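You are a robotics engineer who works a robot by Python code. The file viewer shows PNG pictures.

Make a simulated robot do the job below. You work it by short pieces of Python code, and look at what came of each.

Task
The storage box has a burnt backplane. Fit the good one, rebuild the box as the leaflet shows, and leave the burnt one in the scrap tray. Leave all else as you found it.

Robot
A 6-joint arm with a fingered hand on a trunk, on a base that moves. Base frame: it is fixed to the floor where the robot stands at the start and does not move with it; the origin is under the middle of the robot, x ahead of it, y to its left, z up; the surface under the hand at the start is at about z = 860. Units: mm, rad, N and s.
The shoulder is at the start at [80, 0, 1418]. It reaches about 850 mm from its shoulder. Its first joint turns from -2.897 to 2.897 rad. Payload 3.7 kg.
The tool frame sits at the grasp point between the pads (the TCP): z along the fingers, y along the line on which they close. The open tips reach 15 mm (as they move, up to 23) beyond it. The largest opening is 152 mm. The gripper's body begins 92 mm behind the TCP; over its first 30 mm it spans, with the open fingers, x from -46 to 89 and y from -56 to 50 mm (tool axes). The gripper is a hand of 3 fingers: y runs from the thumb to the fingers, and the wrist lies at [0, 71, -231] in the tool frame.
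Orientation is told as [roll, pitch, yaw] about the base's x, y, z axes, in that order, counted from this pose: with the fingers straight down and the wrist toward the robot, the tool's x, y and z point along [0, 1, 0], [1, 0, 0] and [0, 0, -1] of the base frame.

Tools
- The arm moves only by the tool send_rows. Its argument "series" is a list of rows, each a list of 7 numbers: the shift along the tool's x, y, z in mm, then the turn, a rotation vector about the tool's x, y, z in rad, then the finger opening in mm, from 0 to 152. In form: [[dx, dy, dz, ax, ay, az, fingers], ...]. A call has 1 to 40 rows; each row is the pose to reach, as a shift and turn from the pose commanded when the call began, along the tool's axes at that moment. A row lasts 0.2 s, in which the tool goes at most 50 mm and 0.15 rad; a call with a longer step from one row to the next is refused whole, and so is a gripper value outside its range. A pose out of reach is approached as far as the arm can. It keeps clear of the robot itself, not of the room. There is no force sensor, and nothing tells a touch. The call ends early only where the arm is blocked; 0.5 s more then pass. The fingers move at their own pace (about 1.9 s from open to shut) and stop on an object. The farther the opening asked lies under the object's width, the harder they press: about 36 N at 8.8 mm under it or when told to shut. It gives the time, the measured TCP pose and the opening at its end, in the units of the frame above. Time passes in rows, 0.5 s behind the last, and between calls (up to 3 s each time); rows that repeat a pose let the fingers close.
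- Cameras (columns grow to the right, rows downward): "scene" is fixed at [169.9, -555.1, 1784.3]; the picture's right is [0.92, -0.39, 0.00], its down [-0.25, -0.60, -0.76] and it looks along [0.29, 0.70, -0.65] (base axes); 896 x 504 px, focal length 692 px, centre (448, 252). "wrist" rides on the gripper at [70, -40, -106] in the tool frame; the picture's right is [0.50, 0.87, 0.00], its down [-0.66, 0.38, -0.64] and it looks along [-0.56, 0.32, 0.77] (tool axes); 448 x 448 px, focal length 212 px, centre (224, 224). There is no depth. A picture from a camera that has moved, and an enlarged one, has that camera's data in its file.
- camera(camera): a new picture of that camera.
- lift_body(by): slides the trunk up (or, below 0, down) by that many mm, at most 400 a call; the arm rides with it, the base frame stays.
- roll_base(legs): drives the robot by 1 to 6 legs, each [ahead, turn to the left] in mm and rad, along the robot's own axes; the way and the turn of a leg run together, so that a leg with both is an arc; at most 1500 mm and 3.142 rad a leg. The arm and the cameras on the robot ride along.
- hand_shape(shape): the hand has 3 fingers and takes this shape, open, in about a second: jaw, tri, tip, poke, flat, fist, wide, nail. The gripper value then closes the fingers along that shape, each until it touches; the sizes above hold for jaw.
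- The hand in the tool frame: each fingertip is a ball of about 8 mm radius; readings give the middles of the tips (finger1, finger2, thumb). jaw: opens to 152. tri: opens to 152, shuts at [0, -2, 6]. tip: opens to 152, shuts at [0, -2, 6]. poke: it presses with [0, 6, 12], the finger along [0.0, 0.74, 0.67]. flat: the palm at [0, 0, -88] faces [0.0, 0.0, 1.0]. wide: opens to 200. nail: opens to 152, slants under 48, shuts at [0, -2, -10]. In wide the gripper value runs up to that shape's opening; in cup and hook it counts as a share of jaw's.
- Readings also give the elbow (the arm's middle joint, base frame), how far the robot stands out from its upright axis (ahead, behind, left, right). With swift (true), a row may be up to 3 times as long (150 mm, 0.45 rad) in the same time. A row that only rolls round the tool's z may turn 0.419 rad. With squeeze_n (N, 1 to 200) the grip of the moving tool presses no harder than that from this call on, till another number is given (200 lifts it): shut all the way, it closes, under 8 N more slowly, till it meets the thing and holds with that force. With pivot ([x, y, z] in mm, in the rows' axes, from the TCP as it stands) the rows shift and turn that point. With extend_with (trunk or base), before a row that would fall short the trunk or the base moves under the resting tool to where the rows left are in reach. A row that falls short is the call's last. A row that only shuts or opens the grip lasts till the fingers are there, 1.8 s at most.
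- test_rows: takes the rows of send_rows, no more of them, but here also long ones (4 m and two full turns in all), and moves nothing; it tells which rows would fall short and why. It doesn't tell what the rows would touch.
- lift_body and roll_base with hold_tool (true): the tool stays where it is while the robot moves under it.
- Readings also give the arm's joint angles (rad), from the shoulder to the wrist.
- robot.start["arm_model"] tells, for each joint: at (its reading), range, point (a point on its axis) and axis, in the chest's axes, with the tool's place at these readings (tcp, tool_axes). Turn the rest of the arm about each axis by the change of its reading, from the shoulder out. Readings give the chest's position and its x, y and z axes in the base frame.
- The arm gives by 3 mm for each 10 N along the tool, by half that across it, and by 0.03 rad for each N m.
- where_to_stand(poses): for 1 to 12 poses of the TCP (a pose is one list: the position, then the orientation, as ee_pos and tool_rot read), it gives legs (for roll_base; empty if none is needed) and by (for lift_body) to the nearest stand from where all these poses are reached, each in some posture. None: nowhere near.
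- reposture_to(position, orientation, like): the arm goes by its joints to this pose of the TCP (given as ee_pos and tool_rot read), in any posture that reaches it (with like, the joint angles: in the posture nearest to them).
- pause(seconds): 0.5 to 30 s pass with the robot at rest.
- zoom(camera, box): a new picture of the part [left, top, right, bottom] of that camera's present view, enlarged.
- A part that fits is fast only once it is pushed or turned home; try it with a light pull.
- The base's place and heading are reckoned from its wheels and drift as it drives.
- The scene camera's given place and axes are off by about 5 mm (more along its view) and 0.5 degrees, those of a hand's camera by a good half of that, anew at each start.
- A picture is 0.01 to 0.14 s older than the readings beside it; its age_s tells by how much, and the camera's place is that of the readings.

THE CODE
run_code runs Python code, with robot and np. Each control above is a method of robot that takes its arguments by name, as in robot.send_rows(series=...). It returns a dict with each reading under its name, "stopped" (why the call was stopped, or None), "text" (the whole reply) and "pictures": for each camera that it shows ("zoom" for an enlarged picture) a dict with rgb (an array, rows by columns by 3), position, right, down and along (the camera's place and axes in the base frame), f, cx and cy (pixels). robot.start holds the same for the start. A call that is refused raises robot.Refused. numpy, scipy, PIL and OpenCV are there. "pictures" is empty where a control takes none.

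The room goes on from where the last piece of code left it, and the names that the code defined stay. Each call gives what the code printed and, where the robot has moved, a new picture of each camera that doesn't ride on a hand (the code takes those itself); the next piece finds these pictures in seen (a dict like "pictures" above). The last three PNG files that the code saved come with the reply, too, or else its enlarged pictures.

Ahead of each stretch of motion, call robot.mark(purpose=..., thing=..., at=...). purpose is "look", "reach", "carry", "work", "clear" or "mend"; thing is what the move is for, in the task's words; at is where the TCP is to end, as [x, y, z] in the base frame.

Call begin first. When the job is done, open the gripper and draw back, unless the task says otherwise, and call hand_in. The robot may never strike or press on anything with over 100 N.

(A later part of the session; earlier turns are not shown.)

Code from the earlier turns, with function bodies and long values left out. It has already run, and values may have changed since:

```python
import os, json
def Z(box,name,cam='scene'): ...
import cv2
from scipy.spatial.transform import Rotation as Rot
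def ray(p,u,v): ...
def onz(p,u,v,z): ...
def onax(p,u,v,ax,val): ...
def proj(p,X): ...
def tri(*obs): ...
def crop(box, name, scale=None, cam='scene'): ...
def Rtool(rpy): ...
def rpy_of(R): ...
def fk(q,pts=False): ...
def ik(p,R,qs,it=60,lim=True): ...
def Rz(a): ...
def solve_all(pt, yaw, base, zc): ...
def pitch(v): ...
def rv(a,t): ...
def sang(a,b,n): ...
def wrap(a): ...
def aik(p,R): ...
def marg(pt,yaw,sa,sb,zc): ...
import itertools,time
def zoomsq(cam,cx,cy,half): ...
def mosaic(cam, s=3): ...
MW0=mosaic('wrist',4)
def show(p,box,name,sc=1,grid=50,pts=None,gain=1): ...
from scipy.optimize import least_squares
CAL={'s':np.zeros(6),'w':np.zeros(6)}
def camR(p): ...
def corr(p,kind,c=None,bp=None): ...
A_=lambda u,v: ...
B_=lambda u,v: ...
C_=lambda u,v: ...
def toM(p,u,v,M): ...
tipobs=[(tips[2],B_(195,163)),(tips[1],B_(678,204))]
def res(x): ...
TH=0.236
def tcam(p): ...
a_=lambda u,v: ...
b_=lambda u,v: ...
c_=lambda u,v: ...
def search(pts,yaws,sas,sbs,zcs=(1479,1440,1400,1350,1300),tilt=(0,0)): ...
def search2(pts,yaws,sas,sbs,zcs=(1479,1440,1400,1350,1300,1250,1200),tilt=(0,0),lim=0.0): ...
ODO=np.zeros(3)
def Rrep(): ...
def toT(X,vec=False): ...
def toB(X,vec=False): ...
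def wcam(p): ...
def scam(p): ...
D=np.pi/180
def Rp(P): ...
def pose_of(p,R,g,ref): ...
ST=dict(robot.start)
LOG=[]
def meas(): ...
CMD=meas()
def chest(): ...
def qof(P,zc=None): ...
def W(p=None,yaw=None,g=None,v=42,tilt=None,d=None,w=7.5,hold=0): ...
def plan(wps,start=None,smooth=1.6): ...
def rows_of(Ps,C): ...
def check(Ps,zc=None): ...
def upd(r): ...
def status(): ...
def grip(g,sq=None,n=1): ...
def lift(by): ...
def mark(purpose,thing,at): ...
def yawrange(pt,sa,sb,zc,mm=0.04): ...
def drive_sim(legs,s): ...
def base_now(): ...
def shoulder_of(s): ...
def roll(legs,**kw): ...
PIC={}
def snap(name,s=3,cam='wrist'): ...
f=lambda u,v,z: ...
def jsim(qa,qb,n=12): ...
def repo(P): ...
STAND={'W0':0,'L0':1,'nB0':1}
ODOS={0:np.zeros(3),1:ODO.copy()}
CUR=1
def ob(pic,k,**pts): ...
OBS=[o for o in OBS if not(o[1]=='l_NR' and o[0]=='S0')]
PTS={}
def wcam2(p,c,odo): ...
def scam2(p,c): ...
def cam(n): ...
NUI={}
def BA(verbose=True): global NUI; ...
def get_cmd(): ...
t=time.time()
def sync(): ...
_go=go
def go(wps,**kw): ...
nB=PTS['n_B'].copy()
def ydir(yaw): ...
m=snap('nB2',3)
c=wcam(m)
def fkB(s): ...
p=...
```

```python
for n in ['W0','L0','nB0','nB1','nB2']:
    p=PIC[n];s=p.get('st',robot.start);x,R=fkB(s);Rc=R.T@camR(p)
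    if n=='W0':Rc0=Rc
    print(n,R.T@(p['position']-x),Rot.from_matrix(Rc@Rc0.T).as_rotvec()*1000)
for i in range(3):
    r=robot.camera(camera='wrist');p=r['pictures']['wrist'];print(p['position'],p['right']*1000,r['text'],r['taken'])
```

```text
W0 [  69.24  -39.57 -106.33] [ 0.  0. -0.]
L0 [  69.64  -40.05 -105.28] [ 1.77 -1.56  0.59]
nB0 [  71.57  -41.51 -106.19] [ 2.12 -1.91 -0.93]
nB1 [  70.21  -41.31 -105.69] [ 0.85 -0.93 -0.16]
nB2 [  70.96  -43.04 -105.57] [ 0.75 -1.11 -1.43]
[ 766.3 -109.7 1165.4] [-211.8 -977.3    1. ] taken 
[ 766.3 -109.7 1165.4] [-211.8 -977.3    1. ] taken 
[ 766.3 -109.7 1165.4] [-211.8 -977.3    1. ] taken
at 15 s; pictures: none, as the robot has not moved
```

```python
c40,s40=np.cos(40*D),np.sin(40*D)
RCN=np.array([[.5,.8660254,0],[-.8660254*c40,.5*c40,-s40],[-.8660254*s40,.5*s40,c40]]).T;PCN=np.array([70.1,-40.5,-106.])
print(Rot.from_matrix(Rc0@RCN.T).as_rotvec()*1000)
def fuse(s,p=None):
    x,R=fkB(s);x=x+[0.3,0.1,-0.2]
    xs=[x,np.array(s['ee_pos'])];Rs=[R,Rtool(s['tool_rot'])];w=[.6,.4];wr=[.65,.35]
    if p is not None:
        Rc=camR(p)@RCN.T;xs.append(np.array(p['position'])-Rc@PCN);Rs.append(Rc);w=[.5,.28,.22];wr=[.35,.15,.5]
    return np.average(xs,0,w),Rot.from_matrix(np.array(Rs)).mean(wr).as_matrix()
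def refit(m):
    if 'raw' not in m: m['raw']={k:np.array(m[k]) for k in ('position','right','down','along')}
    x,R=fuse(m.get('st',robot.start),m['raw']);Rc=R@RCN
    m.update(position=x+R@PCN,right=Rc[:,0],down=Rc[:,1],along=Rc[:,2],tcp=x,Rt=R)
for n in PIC:
    if n[0]!='S': refit(PIC[n])
def meas():
    x,R=fuse(ST);return pose_of(toT(x),Rrep()@R,ST['finger_gap'],CMD[3])
def snap(name,s=3,cam='wrist'):
    m=mosaic(cam,s) if s>1 else robot.camera(camera=cam)['pictures'][cam]
    m['st']=dict(ST);m['cmd']=CMD.copy();PIC[name]=m
    if cam=='wrist': refit(m);STAND[name]=CUR
    return m
STAND['nB2']=1
tips0=np.array(robot.start['fingertips'])@MW0['Rt'].T+MW0['tcp']
import inspect
NSIG=np.array([.45,.45,.45,.001,.001,.001])
def BA(verbose=True):
    global NUI
    pn=sorted(set(o[1] for o in OBS));pics=sorted(set(o[0] for o in OBS));wp=[p for p in pics if p[0]!='S'];sts=[s for s in ODOS if s>0 and s in [STAND[p] for p in wp]]
    for n in pn:
        if n not in PTS: PTS[n]=tri(*[(cam(o[0]),o[2],o[3]) for o in OBS if o[1]==n])[0]
    x0=np.r_[CAL['s'],CAL['w'],np.ravel([ODOS[s] for s in sts]),np.ravel([NUI.get(p,np.zeros(6)) for p in wp]),np.ravel([PTS[n] for n in pn])]
    i1=12+3*len(sts);i2=i1+6*len(wp)
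    by={p:(np.array([pn.index(o[1]) for o in OBS if o[0]==p]),np.array([o[2:4] for o in OBS if o[0]==p])) for p in pics}
    gs={}
    for i,n in enumerate(pn):
        if n.split('_')[0]!='x': gs.setdefault(n.split('_')[0],[]).append(i)
    CR={p:(np.array(PIC[p]['position'],float),camR(PIC[p])) for p in pics}
    def pj(p,c,odo,X):
        o,R=CR[p];o=o+R@c[:3];n=np.linalg.norm(c[3:]);R=R@rv(c[3:]/max(n,1e-12),n);Z=rv((0,0,1),-TH+odo[2])
        Y=(X-(Z@o+[odo[0],odo[1],0]))@(Z@R);m=PIC[p]
        return Y[:,:2]/Y[:,2:]*m['f']+[m['cx'],m['cy']]
    z3=np.zeros(3);Zr=Rz(-TH);tp=np.array([t for t,b in tipobs])@Zr.T;tb=np.array([b for t,b in tipobs]);tw=tips0@Zr.T
    def res(x,det=False):
        od={0:z3,**dict(zip(sts,x[12:i1].reshape(-1,3)))};nu=dict(zip(wp,x[i1:i2].reshape(-1,6)));X=x[i2:].reshape(-1,3)
        r=[x[:3]/[5,5,8],x[3:6]/0.009,x[6:9]/3,x[9:12]/0.005,(x[i1:i2].reshape(-1,6)/NSIG).ravel()];dd={}
        for p in pics:
            e=(pj(p,x[:6],z3,X[by[p][0]]) if p[0]=='S' else pj(p,x[6:12]+nu[p],od[STAND[p]],X[by[p][0]]))-by[p][1];r.append(e.ravel()/1.2);dd[p]=e
        for g,ii in gs.items(): r.append((X[ii,2]-X[ii,2].mean())/0.15)
        r.append([(X[gs['h'],2].mean()-862.5)/3])
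        r.append(((pj('S0',x[:6],z3,tp)-tb)/[2,5]).ravel())
        t=pj('W0',x[6:12],z3,tw);r.append([((t[0,0]+t[2,0])/2-900)/2.5,(t[1,0]-900)/2.5,(t[0,1]-t[2,1])/4])
        return dd if det else np.concatenate(r)
    sol=least_squares(res,x0,x_scale='jac',loss='soft_l1',f_scale=2,max_nfev=25);x=sol.x
    CAL['s']=x[:6].copy();CAL['w']=x[6:12].copy()
    for s,o in zip(sts,x[12:i1].reshape(-1,3)):ODOS[s]=o.copy()
    NUI=dict(zip(wp,x[i1:i2].reshape(-1,6).copy()))
    for n,X in zip(pn,x[i2:].reshape(-1,3)):PTS[n]=X.copy()
    set_odo(ODOS[CUR])
    sd=np.sqrt(np.diag(np.linalg.pinv(sol.jac.T@sol.jac)))
    print('s',x[:3],x[3:6]*1e3,'w',x[6:9],x[9:12]*1e3,'sd',sd[6:9],sd[9:12]*1e3,'odo',{s:(ODOS[s]*[1,1,1000]).round(1).tolist() for s in sts})
    print('z',{g:round(float(np.mean([PTS[pn[i]][2] for i in ii])),1) for g,ii in gs.items()})
    for p,e in res(x,True).items():
        n=np.linalg.norm(e,axis=1);print(p,'%.1f'%np.sqrt((n**2).mean()),[(pn[i],round(float(a),1)) for i,a in zip(by[p][0],n) if a>3.5] or '',end='; ')
    print()
def set_odo(o):
    pB=toB(CMD[:3]);RB=Rrep().T@Rp(CMD);ODO[:]=o;ODOS[CUR]=np.array(o,float)
    CMD[:]=pose_of(toT(pB),Rrep()@RB,CMD[6],CMD[3])
ob('nB2',1,n_B=(400+525/2,400+487/2),l_FR=(400+587/2,400+264/2),l_NR=(400+939/2,400+965/2),l_r4=(400+401/2,400+597/2))
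t=time.time();BA();print(time.time()-t,NUI)
for n in ['n_A','n_B','l_NL','l_FL','l_FR','l_NR','H_nl','H_fr','d_1fl','d_1nr']: print(n,PTS[n])
print(CMD,meas(),Rp(CMD).T@(PTS['n_B']-CMD[:3]))
```

```text
[-2.63  0.5   0.97]
s [-2.68  2.8   3.02] [-3.92 10.99 -8.97] w [-0.46 -1.63  1.86] [1.7  0.79 0.06] sd [0.41 1.33 1.26] [1.39 2.11 1.48] odo {1: [1.9, 3.5, -3.7]}
z {'H': 875.8, 'b': 881.3, 'd': 895.4, 'h': 864.8, 'l': 1043.3, 'n': 1058.1, 't': 891.0}
L0 1.2 ; S0 1.1 ; W0 0.6 ; nB0 1.3 ; nB1 1.1 ; nB2 1.7 ; 
0.7379329204559326 {'L0': array([ 0.06, -0.15,  0.03,  0.  , -0.  ,  0.  ]), 'W0': array([ 0.07,  0.17, -0.16, -0.  , -0.  , -0.  ]), 'nB0': array([-0.07, -0.32, -0.03, -0.  , -0.  ,  0.  ]), 'nB1': array([-0.06, -0.09,  0.05,  0.  ,  0.  , -0.  ]), 'nB2': array([ 0.23,  0.37,  0.15, -0.  ,  0.  ,  0.  ])}
n_A [ 529.03   74.16 1058.14]
n_B [ 647.61 -248.75 1058.15]
l_NL [ 517.62   87.26 1043.31]
l_FL [ 660.09   85.97 1043.29]
l_FR [ 659.74 -262.16 1043.25]
l_NR [ 516.22 -261.52 1043.31]
H_nl [ 647.73 -391.16  875.85]
H_fr [ 766.96 -402.31  875.85]
d_1fl [ 591.73 -329.98  895.32]
d_1nr [ 484.9  -361.86  895.36]
[ 645.93 -250.34 1059.24 -146.      0.      0.      0.  ] [ 645.38 -250.5  1059.02 -145.98   -0.07   -0.09   20.4 ] [-0.38 -2.29  1.1 ]
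at 15 s; pictures: none, as the robot has not moved
```

```python
def arc(C,y0,y1,z0,z1,off=2.3,n=6,w=12):
    return [W(np.r_[(C[:3]+off*ydir(y))[:2],z],yaw=y,w=w) for y,z in zip(np.linspace(y0,y1,n+1)[1:],np.linspace(z0,z1,n+1)[1:])]
nB=PTS['n_B'].copy()
mark('work','thumb nut (right)',nB+[0,0,3])
ws=arc(nB,-146,-84,CMD[2],CMD[2]+2,w=8);ws[-1]['hold']=0.5
r=go(ws,sq=20)
def look(name,box=(400,400,950,900),sc=2,pts=('n_B','l_FR','l_NR'),out='a',s=3,gain=1):
    m=snap(name,s);c=cam(name)
    show(m,box,out,sc=sc,grid=100,gain=gain,pts=proj(c,[PTS[p] if isinstance(p,str) else p for p in pts]) if len(pts) else None);return c
c=look('nB3')
```

```text
rows 10 min margin 0.01 at row 9 [ 647.85 -251.04 1061.24  -84.  ] q [-1.13, 0.49, 0.0, 1.61, 0.78, -2.0, 1.91] max dq 0.12
t 17.0 stop None meas [ 648.52 -250.94 1058.85  -84.3     0.01   -0.08   19.9 ] err [ 0.67  0.09 -2.39 -0.3   0.01 -0.08] trunk 1471.1 q [-1.134, 0.489, 0.0, 1.616, 0.782, -1.991, 1.908] tips [[13.9, 8.3, 5.1], [-14.5, 8.0, 5.9], [-0.2, -20.1, 6.4]]
at 17 s; pictures: scene, a.png
```

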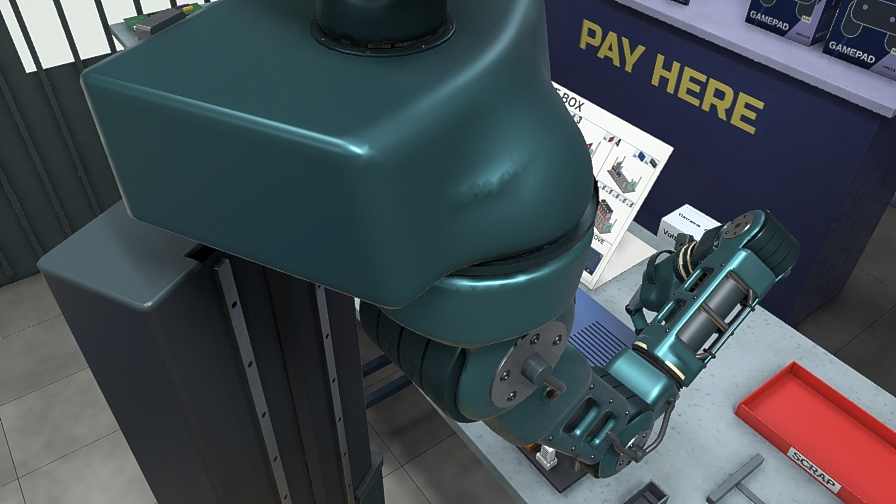

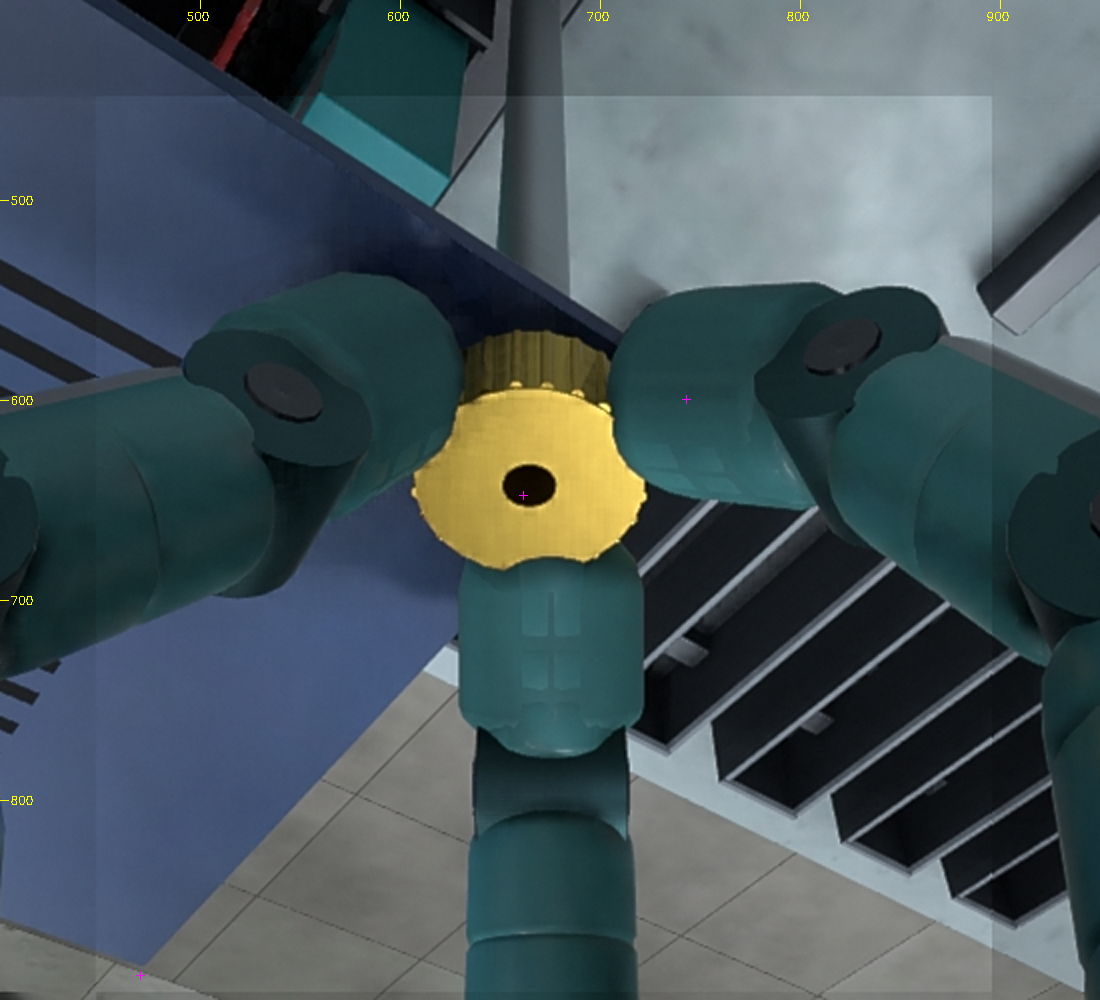

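```python
mark('work','thumb nut (right)',CMD[:3]+[0,0,3])
r=go([W(d=[0,0,2.5],v=2,hold=0.5)],sq=20,smooth=0.5,force=True)
c=look('nB4')
```

```text
rows 3 min margin 0.00 at row 2 [ 647.85 -251.04 1063.74  -84.  ] q [-1.14, 0.5, 0.0, 1.62, 0.79, -2.01, 1.92] max dq 0.00
t 18.1 stop None meas [ 648.44 -250.63 1059.48  -83.86   -0.07    0.14   19.8 ] err [ 0.59  0.41 -4.26  0.14 -0.07  0.14] trunk 1471.1 q [-1.138, 0.494, 0.0, 1.611, 0.782, -1.997, 1.908] tips [[13.9, 8.3, 5.1], [-14.5, 8.0, 5.9], [-0.2, -20.1, 6.4]]
at 18 s; pictures: scene, a.png
```

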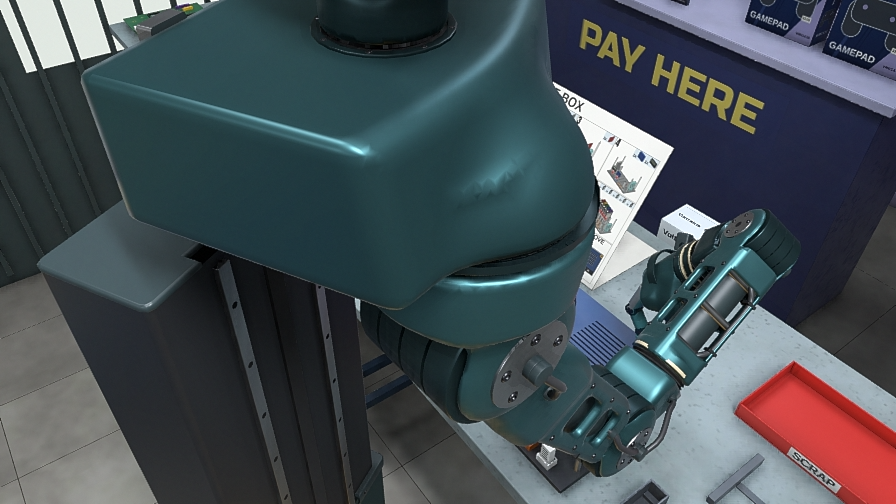

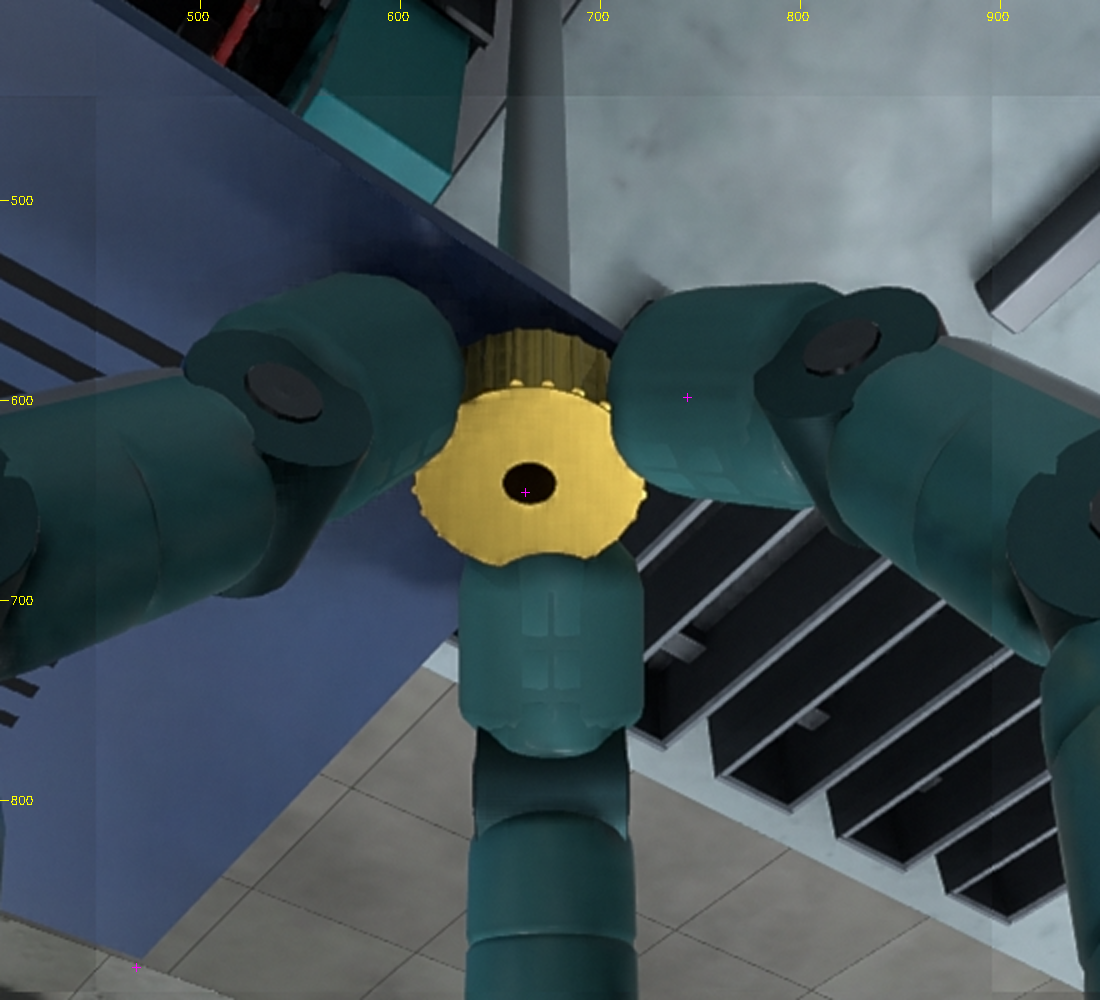

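```python
zN=1059.3
def stroke(C,ya,yb,z,dz,sq=20,back=True,gopen=36):
    if back:
        ws=[W([None,None,z],g=gopen,v=4)]+arc(C,CMD[3],ya,z,z,w=8.3)
        CMD[6]=max(CMD[6],20)
        go(ws,smooth=1.0,force=True,sq=sq)
    grip(0,sq=sq)
    ws=arc(C,ya,yb,z,z+dz,w=8.3)
    go(ws,sq=sq,smooth=1.0,force=True)
mark('work','thumb nut (right)',nB+[0,0,3])
CMD[6]=20
go([W([None,None,zN],g=36,v=4)]+arc(nB,CMD[3],-151,zN,zN,w=8.3),smooth=1.0,force=True)
c=look('nB5',out='a')
stroke(nB,-151,-83.5,zN,2.2,back=False)
c=look('nB6',out='b')
```

```text
rows 11 min margin 0.01 at row 0 [ 647.85 -251.04 1061.91  -84.  ] q [-1.14, 0.49, 0.0, 1.62, 0.79, -2.0, 1.92] max dq 0.12
t 20.7 stop None meas [ 646.57 -250.35 1059.75 -151.34    0.33    0.05   35.5 ] err [ 0.97 -0.48  0.45 -0.34  0.33  0.05] trunk 1472.4 q [-1.244, 0.316, 0.0, 1.908, 0.213, -1.552, 2.887] tips [[22.4, 12.6, 5.7], [-22.0, 13.0, 6.8], [-0.1, -26.1, 5.9]]
t 22.1 stop None meas [ 645.64 -251.16 1057.97 -151.2     0.25   -0.     22.4 ] err [ 0.04 -1.3  -1.33 -0.2   0.25 -0.  ] trunk 1471.7 q [-1.244, 0.314, 0.0, 1.908, 0.213, -1.55, 2.883] tips [[12.9, 7.3, 5.3], [-15.1, 8.9, 5.2], [0.1, -20.9, 6.7]]
rows 10 min margin 0.01 at row 9 [ 647.87 -251.04 1061.5   -83.5 ] q [-1.14, 0.5, 0.0, 1.61, 0.78, -2.0, 1.9] max dq 0.12
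t 24.5 stop None meas [ 648.56 -251.18 1058.52  -83.58    0.11    0.05   22.9 ] err [ 0.69 -0.15 -2.98 -0.08  0.11  0.05] trunk 1471.9 q [-1.133, 0.492, 0.0, 1.607, 0.785, -1.997, 1.897] tips [[11.8, 6.8, 5.3], [-15.0, 8.4, 5.0], [-0.1, -19.4, 6.4]]
at 24 s; pictures: scene, a.png, b.png
```

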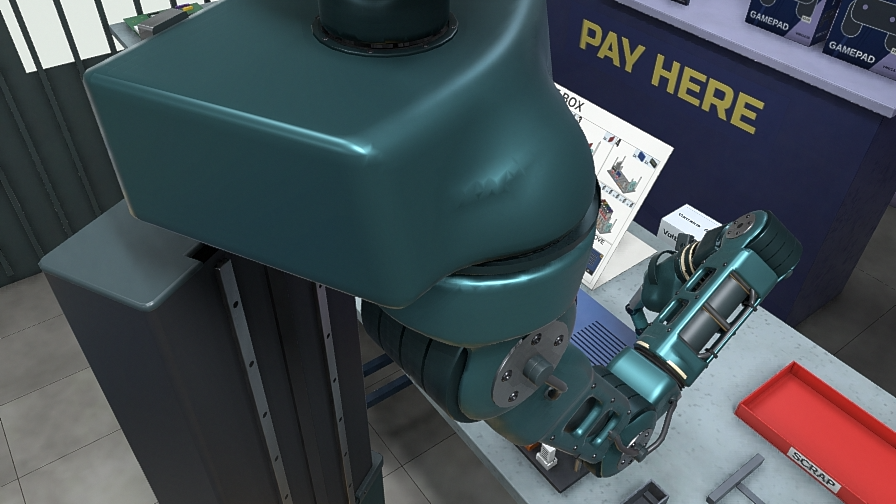

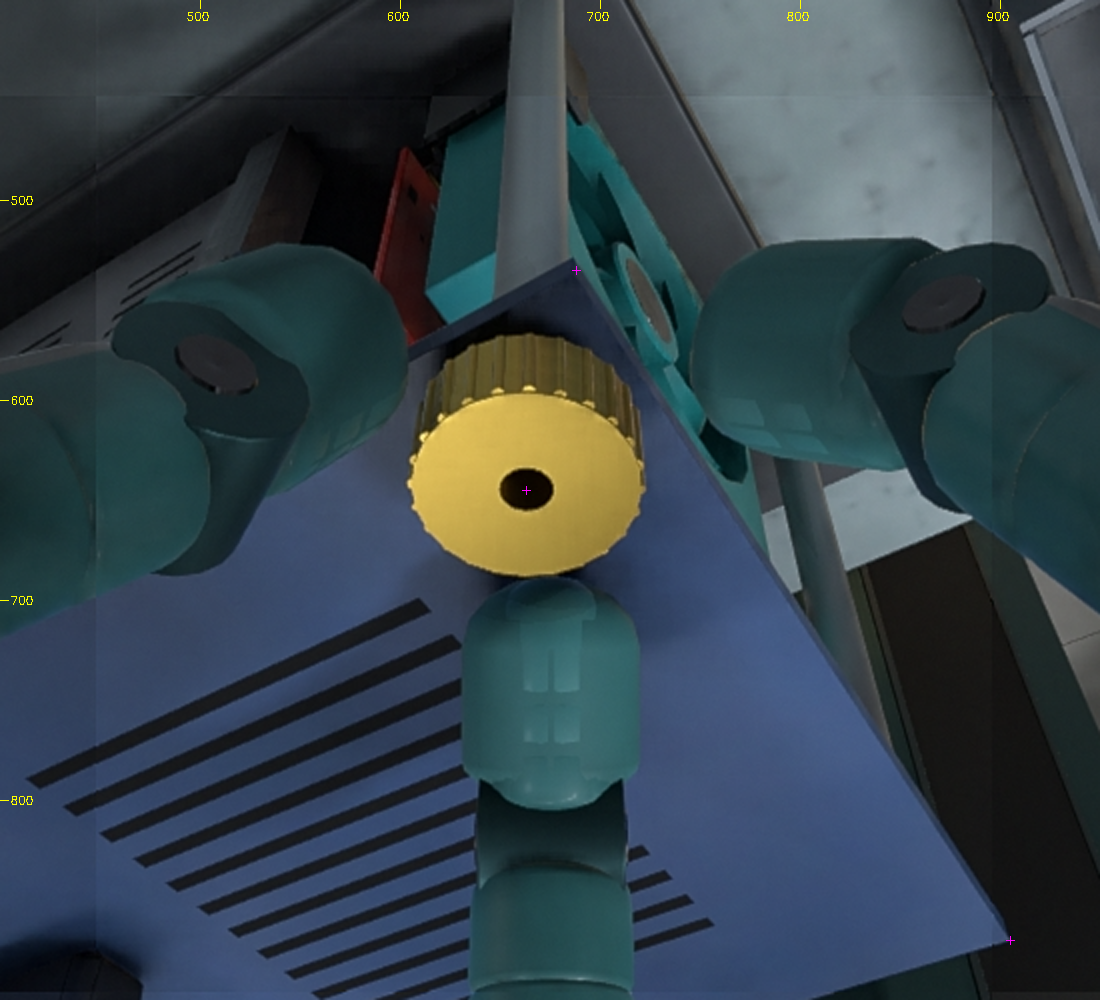

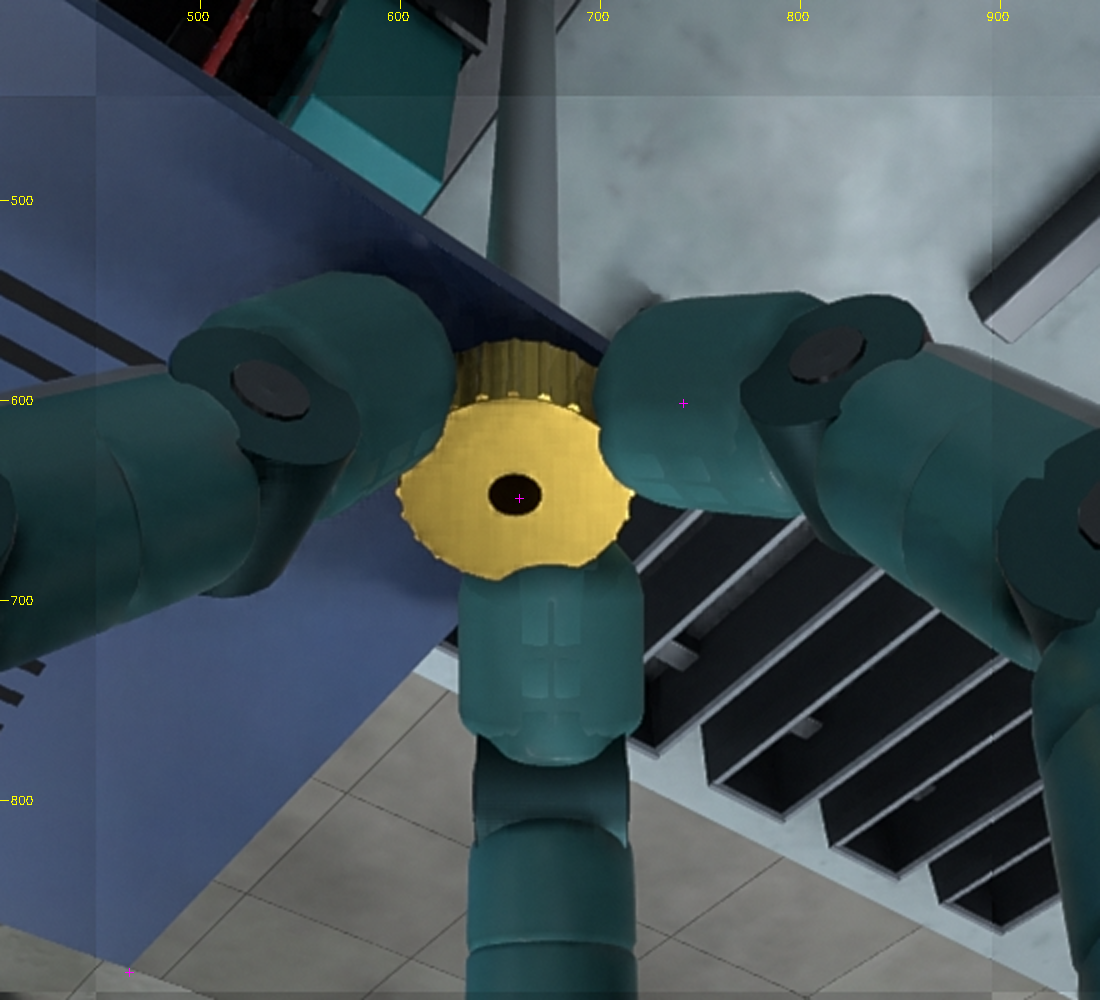

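```python
def hole(n,guess=(662,644),r=25):
    im=PIC[n]['rgb'][guess[1]-r:guess[1]+r,guess[0]-r:guess[0]+r,0].astype(float)
    hi=np.median(im);w=np.clip((hi*0.9-im)/(hi*0.6),0,1);w[w<0.15]=0
    yy,xx=np.mgrid[:2*r,:2*r];return np.array([(w*xx).sum()/w.sum()+guess[0]-r+.5,(w*yy).sum()/w.sum()+guess[1]-r+.5]),w.sum()
def edge(n,A,B,hw=7,N=40):
    # offset (px) of the strongest edge near the projected line A-B
    c=cam(n);g=PIC[n]['rgb'].astype(np.float32);a,b=proj(c,A),proj(c,B);t=(b-a)/np.linalg.norm(b-a);nn=np.array([-t[1],t[0]])
    s=np.arange(-hw,hw+.01,.25);P=a+np.linspace(0,1,N)[:,None,None]*(b-a)+s[None,:,None]*nn-.5
    pr=cv2.remap(g,P[...,0].astype(np.float32),P[...,1].astype(np.float32),cv2.INTER_CUBIC).mean(0)
    d=np.linalg.norm(np.gradient(pr,axis=0),axis=1);return s[d.argmax()],nn
for n in ['nB2','nB3','nB4','nB5','nB6']:
    h,a=hole(n);print(n,h,a,h-proj(cam(n),PTS['n_B']))
def shift(n1,n2,box):
    l,t,r,b=box;g=lambda n:cv2.cvtColor(PIC[n]['rgb'][t:b,l:r],cv2.COLOR_RGB2GRAY).astype(np.float32)
    M=np.eye(2,3,dtype=np.float32);cc,M=cv2.findTransformECC(g(n1),g(n2),M,cv2.MOTION_TRANSLATION,(3,100,1e-5),None,5);return M[:,2],cc
for n in ['nB3','nB6']:
    print(n,'lid edge/post',shift('nB4',n,(630,490,700,555)),'NR corner',shift('nB4',n,(440,850,500,893)),'hole',shift('nB4',n,(635,615,690,668)))
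```

```text
nB2 [662.74 643.98] 448.15775401069527 [0.72 1.  ]
nB3 [664.63 642.85] 441.43589743589746 [ 2.69 -4.95]
nB4 [664.72 641.74] 436.72033898305085 [ 2.15 -4.69]
nB5 [663.4  644.77] 442.77083333333337 [ 0.06 -0.45]
nB6 [657.44 647.44] 444.7216312056738 [-2.44 -1.6 ]
nB3 lid edge/post (array([-0.4 ,  1.03], dtype=float32), 0.9963901605816088) NR corner (array([1.35, 3.89], dtype=float32), 0.9353829690183757) hole (array([-0.07,  1.09], dtype=float32), 0.9973999621795316)
nB6 lid edge/post (array([-5.24,  5.67], dtype=float32), 0.9974677788886058) NR corner (array([-4.07,  2.39], dtype=float32), 0.8233345745496109) hole (array([-7.35,  5.67], dtype=float32), 0.9900157310678872)
at 24 s; pictures: none, as the robot has not moved
```

```python
CMD[6]=20
go([W([None,None,zN],g=36,v=4)]+arc(nB,CMD[3],-151,zN,zN,w=8.3),smooth=1.0,force=True)
c=look('nB7',out='a')
print('lid edge/post',shift('nB5','nB7',(640,520,710,565)),'NR corner',shift('nB5','nB7',(870,840,895,890)),'slots',shift('nB5','nB7',(560,690,625,780)),'hole',shift('nB5','nB7',(635,615,690,668)))
stroke(nB,-151,-83.5,zN,2.2,back=False)
c=look('nB8',out='b')
print('lid edge/post',shift('nB6','nB8',(630,490,700,555)),'hole',shift('nB6','nB8',(635,615,690,668)))
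```

```text
rows 11 min margin 0.01 at row 0 [ 647.87 -251.04 1060.5   -83.5 ] q [-1.13, 0.49, 0.0, 1.61, 0.78, -2.0, 1.9] max dq 0.12
t 27.5 stop None meas [ 646.92 -249.65 1059.78 -151.26    0.21   -0.1    35.2 ] err [ 1.32  0.21  0.48 -0.26  0.21 -0.1 ] trunk 1472.9 q [-1.248, 0.318, 0.0, 1.904, 0.209, -1.548, 2.887] tips [[22.9, 12.6, 5.7], [-21.5, 13.1, 6.0], [0.6, -26.4, 6.1]]
lid edge/post (array([3.83, 1.38], dtype=float32), 0.9796726335029856) NR corner (array([2.96, 0.98], dtype=float32), 0.992945743728742) slots (array([4.65, 0.29], dtype=float32), 0.9936442695217906) hole (array([6.14, 0.56], dtype=float32), 0.9981604043289699)
t 29.3 stop None meas [ 645.59 -249.09 1058.78 -151.02    0.23    0.03   19.2 ] err [-0.01  0.78 -0.52 -0.02  0.23  0.03] trunk 1472.5 q [-1.246, 0.314, 0.0, 1.908, 0.213, -1.55, 2.883] tips [[14.4, 8.6, 5.9], [-15.4, 8.8, 6.1], [-0.5, -18.7, 6.7]]
rows 10 min margin 0.00 at row 9 [ 647.87 -251.04 1061.5   -83.5 ] q [-1.13, 0.5, 0.0, 1.61, 0.79, -2.0, 1.9] max dq 0.12
t 31.8 stop None meas [ 646.87 -250.81 1058.71  -83.69    0.03    0.03   19.1 ] err [-1.    0.22 -2.79 -0.19  0.03  0.03] trunk 1471.9 q [-1.134, 0.489, 0.0, 1.614, 0.785, -1.998, 1.902] tips [[14.4, 8.6, 5.9], [-15.1, 7.5, 6.1], [-0.5, -18.7, 6.7]]
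lid edge/post (array([ 8.62, -5.71], dtype=float32), 0.998112995724326) hole (array([11.7 , -3.31], dtype=float32), 0.9881374400498606)
at 32 s; pictures: scene, a.png, b.png
```

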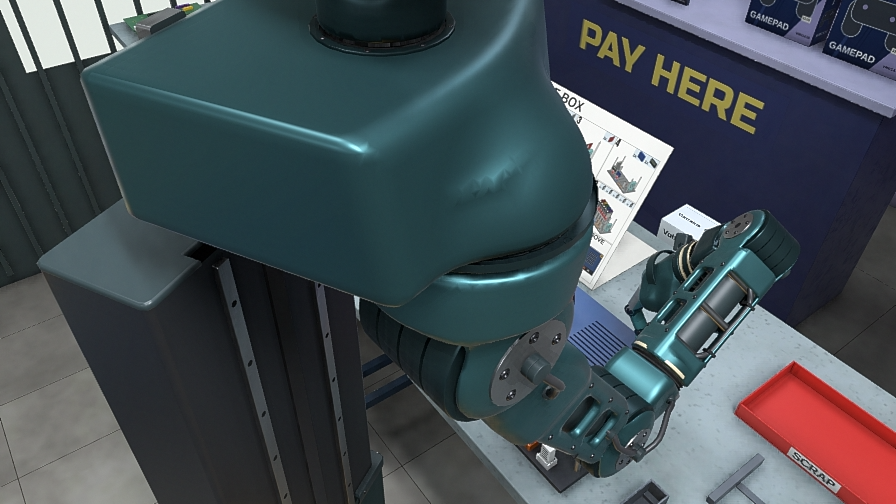

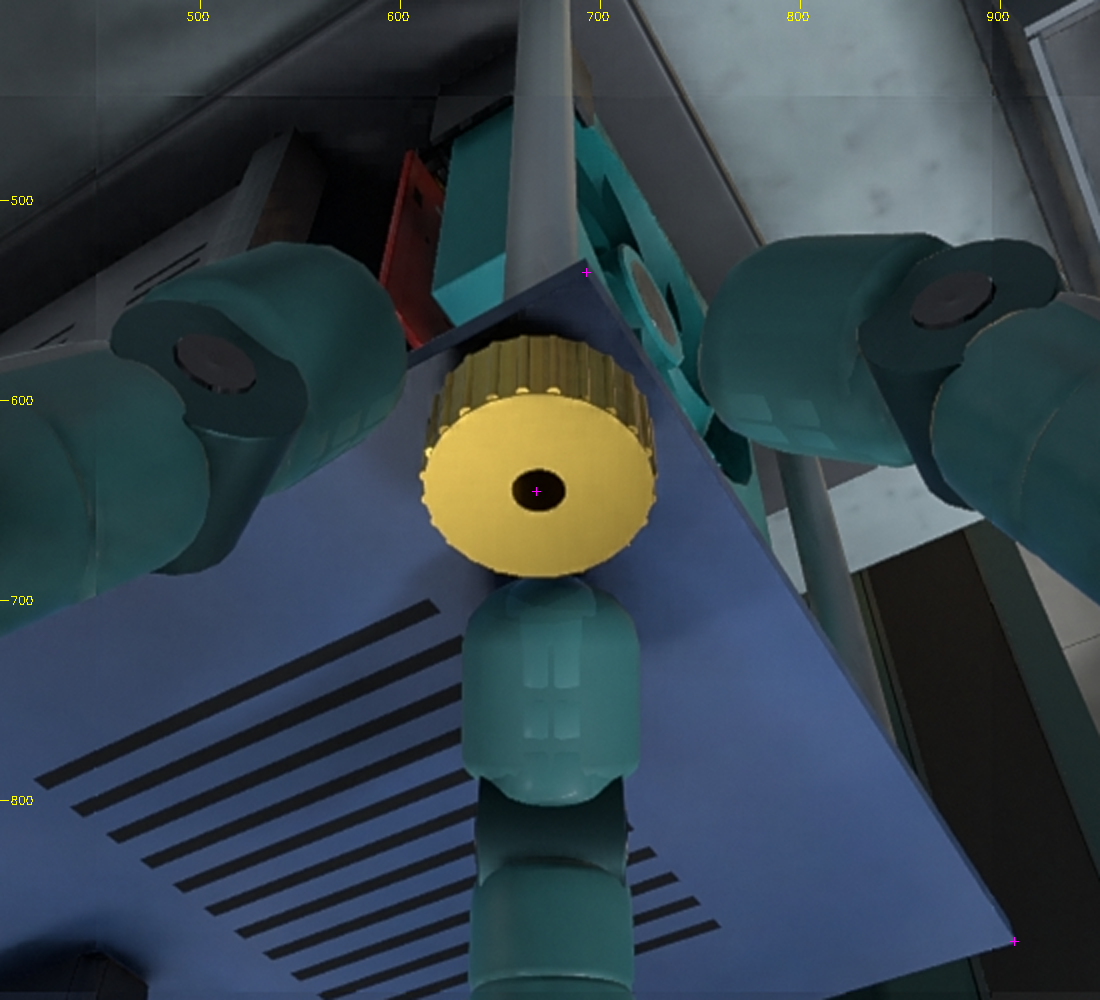

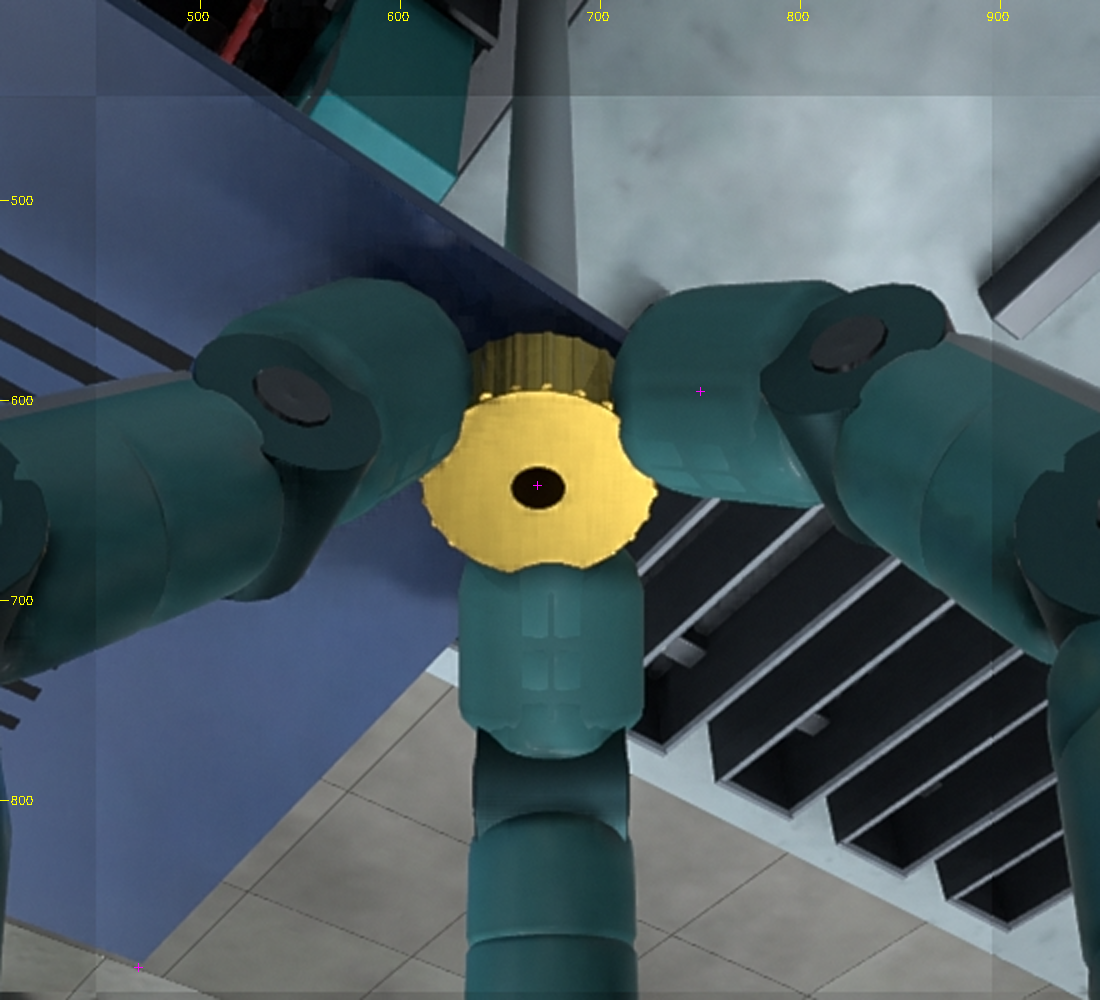

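```python
def ortho(c,z,ra,rb,res=0.2):
    A,B=np.meshgrid(np.arange(*ra,res),np.arange(*rb,res),indexing='ij')
    uv=proj(c,np.stack([A,B,np.full_like(A,z)],-1))-.5
    return cv2.remap(c['rgb'],uv[...,0].astype(np.float32),uv[...,1].astype(np.float32),cv2.INTER_LINEAR)
def edge3(c,A,B,hw=6,N=30):
    g=c['rgb'].astype(np.float32);a,b=proj(c,A),proj(c,B);t=(b-a)/np.linalg.norm(b-a);nn=np.array([-t[1],t[0]])
    s=np.arange(-hw,hw+.01,.1);P=a+np.linspace(0,1,N)[:,None,None]*(b-a)+s[None,:,None]*nn-.5
    pr=cv2.remap(g,P[...,0].astype(np.float32),P[...,1].astype(np.float32),cv2.INTER_CUBIC).mean(0)
    from scipy.ndimage import gaussian_filter1d
    d=np.linalg.norm(gaussian_filter1d(pr,6,axis=0,order=1),axis=1);return (a+b)/2+nn*s[d.argmax()]
for n in ['nB1','nB2','nB3','nB4','nB5','nB6','nB7','nB8']:
    c=cam(n);h,a=hole(n,tuple(proj(c,PTS['n_B']).round().astype(int)));X=onz(c,*h,1058.15)
    F=PTS['l_FR'];zl=F[2]
    e1=onz(c,*edge3(c,F+[0,2,-4],F+[0,16,-4]) ,zl-4)
    e2=onz(c,*edge3(c,PTS['l_NR']+[3,0,0],PTS['l_NR']+[25,0,0]),zl)
    o,d=ray(c,*h)
    print(n,X[:2],'far edge a',round(e1[0],2),'right edge b',round(e2[1],2),'rel',np.array([X[0]-e1[0],X[1]-e2[1]]),'slope',d[:2]/-d[2],PIC[n]['st']['robot x, y, heading'],PIC[n]['st']['chest position'])
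```

```text
nB1 [ 647.49 -248.59] far edge a 659.23 right edge b -261.48 rel [-11.74  12.89] slope [-0.61  0.28] [242.0, -232.5, -0.831] [242.1, -231.5, 1472.7]
nB2 [ 647.31 -248.77] far edge a 658.99 right edge b -261.41 rel [-11.68  12.64] slope [-0.68  0.35] [242.0, -232.5, -0.831] [242.2, -231.5, 1472.6]
nB3 [ 648.98 -248.46] far edge a 660.63 right edge b -260.96 rel [-11.64  12.51] slope [-0.62 -0.43] [242.0, -232.5, -0.831] [243.5, -231.6, 1471.1]
nB4 [ 648.87 -248.39] far edge a 660.46 right edge b -261.14 rel [-11.59  12.75] slope [-0.63 -0.44] [242.0, -232.5, -0.831] [243.7, -232.1, 1471.1]
nB5 [ 647.7  -248.82] far edge a 659.46 right edge b -262.39 rel [-11.76  13.56] slope [-0.65  0.42] [242.0, -232.5, -0.831] [243.6, -231.7, 1472.4]
nB6 [ 647.65 -248.1 ] far edge a 659.38 right edge b -260.82 rel [-11.73  12.72] slope [-0.64 -0.43] [242.0, -232.5, -0.831] [243.2, -231.1, 1471.9]
nB7 [ 647.55 -249.04] far edge a 659.41 right edge b -262.61 rel [-11.87  13.57] slope [-0.66  0.41] [242.0, -232.5, -0.831] [243.1, -232.1, 1472.9]
nB8 [ 647.37 -248.94] far edge a 659.17 right edge b -261.55 rel [-11.8  12.6] slope [-0.62 -0.45] [242.0, -232.5, -0.831] [242.6, -230.9, 1471.9]
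at 32 s; pictures: none, as the robot has not moved
```

```python
def send(Ps,sq=None,quiet=False,**kw):
    Ps=np.array(Ps)
    if sq is not None:kw['squeeze_n']=sq
    for part in np.array_split(Ps,int(np.ceil(len(Ps)/40))):
        r=robot.send_rows(series=rows_of(part,CMD),**kw);upd(r);CMD[:]=part[-1]
        if r['stopped']: print('STOPPED',r['text']);status();sync();raise RuntimeError('stopped')
    if not quiet: status()
    return r
def withg(P,g): Q=np.array(P,float);Q[6]=g;return Q
def cycle(C,ya,yb,z,dz,gopen=35,off=2.3,sq=20):
    P=CMD.copy();P[2]=z;P[6]=gopen
    A=[P.copy(),P.copy()]
    B=plan(arc(C,P[3],ya,z,z,off=off,w=8.4),start=P,smooth=0.9)
    G=withg(B[-1],0)
    E=plan(arc(C,ya,yb,z,z+dz,off=off,w=8.4),start=G,smooth=0.9)
    return send([*A,*B,G,*E],sq=sq,quiet=True)
turnB=191
for i in range(4):
    cycle(nB,-156,-83.5,zN+turnB/360*0.8,2.2);turnB+=72
    e=meas()-CMD;print(ST['t'],turnB,e[:6],ST['finger_gap'],meas()[2])
    if e[2]>-0.9: break
c=look('nB9',out='a');os.remove('b.png')
def rise(n):
    c=cam(n);h,a=hole(n,tuple(proj(c,PTS['n_B']).round().astype(int)));X=onz(c,*h,1058.15);F=PTS['l_FR']
    e1=onz(c,*edge3(c,F+[0,2,-4],F+[0,16,-4]) ,F[2]-4);return -(X[0]-e1[0]+11.54)/0.63
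print(rise('nB9'))
```

```text
37.9 263 [ 0.85 -0.83 -1.76 -0.18 -0.01 -0.1 ] 22.2 1060.1606397724124
43.9 335 [ 1.14 -0.9  -1.92 -0.18 -0.1   0.03] 21.6 1060.1656552176123
50.0 407 [ 0.81  0.01 -1.29 -0.15  0.14 -0.03] 22.3 1060.9527647588893
56.2 479 [ 0.31 -0.41 -0.83 -0.1   0.02 -0.22] 22.2 1061.5787757731155
1.287755758849754
at 56 s; pictures: scene, a.png
```

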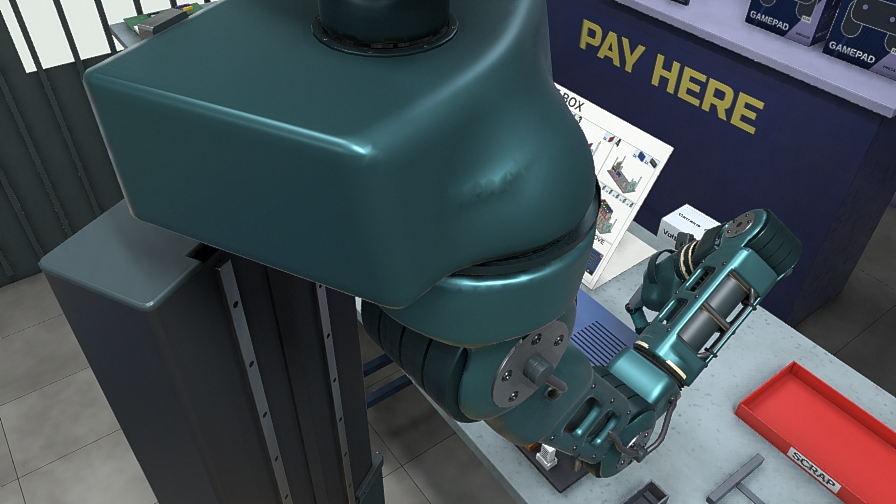

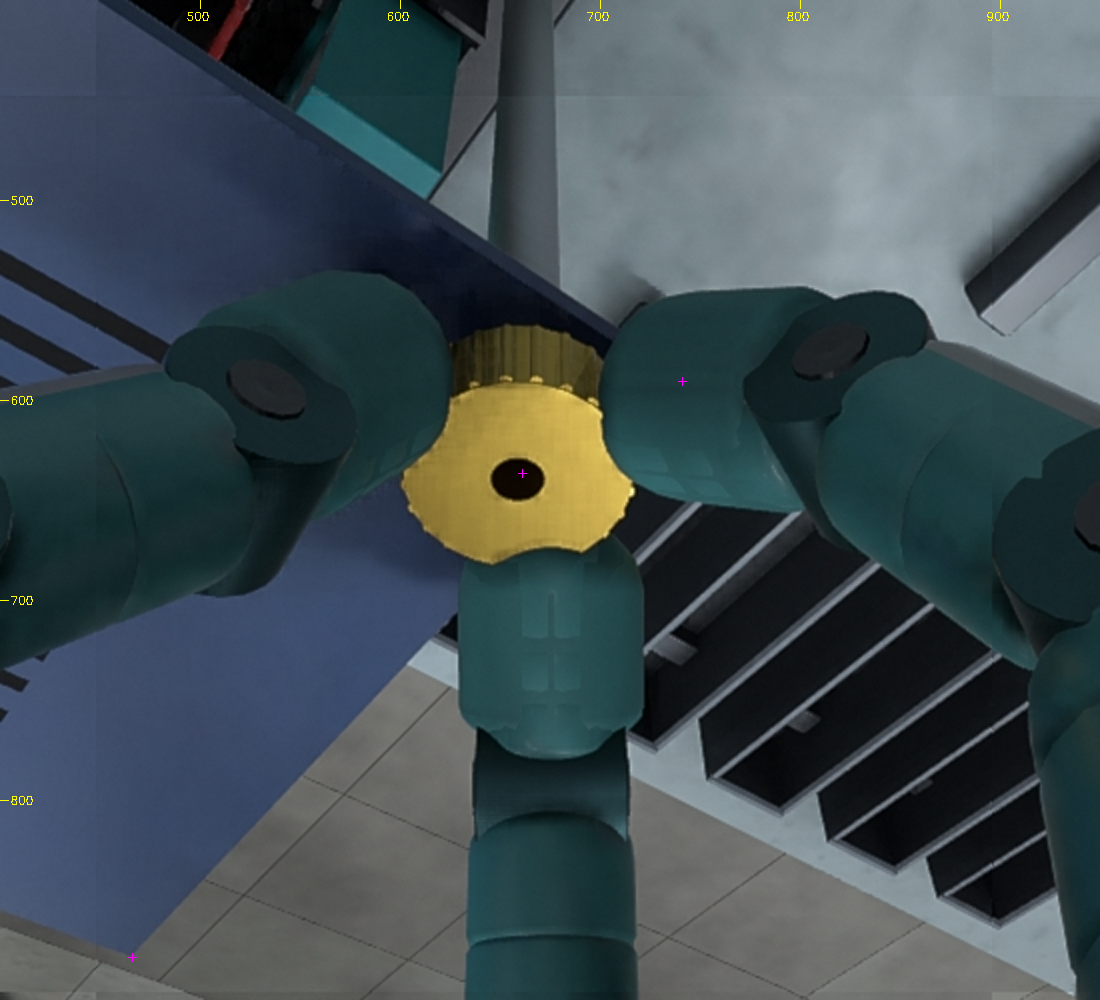

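```python
def quick(name):
    p=robot.zoom(camera='wrist',box=[149.333,149.333,298.667,298.667])['pictures']['zoom']
    m=dict(p);im=np.zeros((1344,1344,3),np.uint8);im[448:896,448:896]=p['rgb'];m.update(rgb=im,cx=672.,cy=672.,st=dict(ST),cmd=CMD.copy());refit(m);PIC[name]=m;STAND[name]=CUR;return m
for i in range(5):
    cycle(nB,-156,-83.5,1058.3+turnB/360*0.7,3.0);turnB+=72
    quick('tmp');h=rise('tmp');e=meas()-CMD;print(ST['t'],turnB,e[:6],ST['finger_gap'],'rise',h,turnB/360)
    if h>turnB/360+0.8: break
c=look('nB10',out='a')
```

```text
62.2 551 [ 1.5  -0.24 -1.99 -0.16  0.19 -0.06] 21.0 rise 1.4594370672336408 1.5305555555555554
68.2 623 [ 0.33 -0.73 -3.63 -0.08  0.04  0.17] 23.2 rise 1.288608842484612 1.7305555555555556
74.1 695 [ 0.36  0.66 -2.62  0.05 -0.09  0.02] 22.6 rise 1.690870406487894 1.9305555555555556
80.2 767 [ 0.67 -0.41 -1.83 -0.07  0.25 -0.08] 23.5 rise 1.7580322681103964 2.1305555555555555
86.7 839 [ 0.67  0.4  -0.99 -0.22 -0.03 -0.03] 24.2 rise 2.100132819853673 2.3305555555555557
at 87 s; pictures: scene, a.png
```

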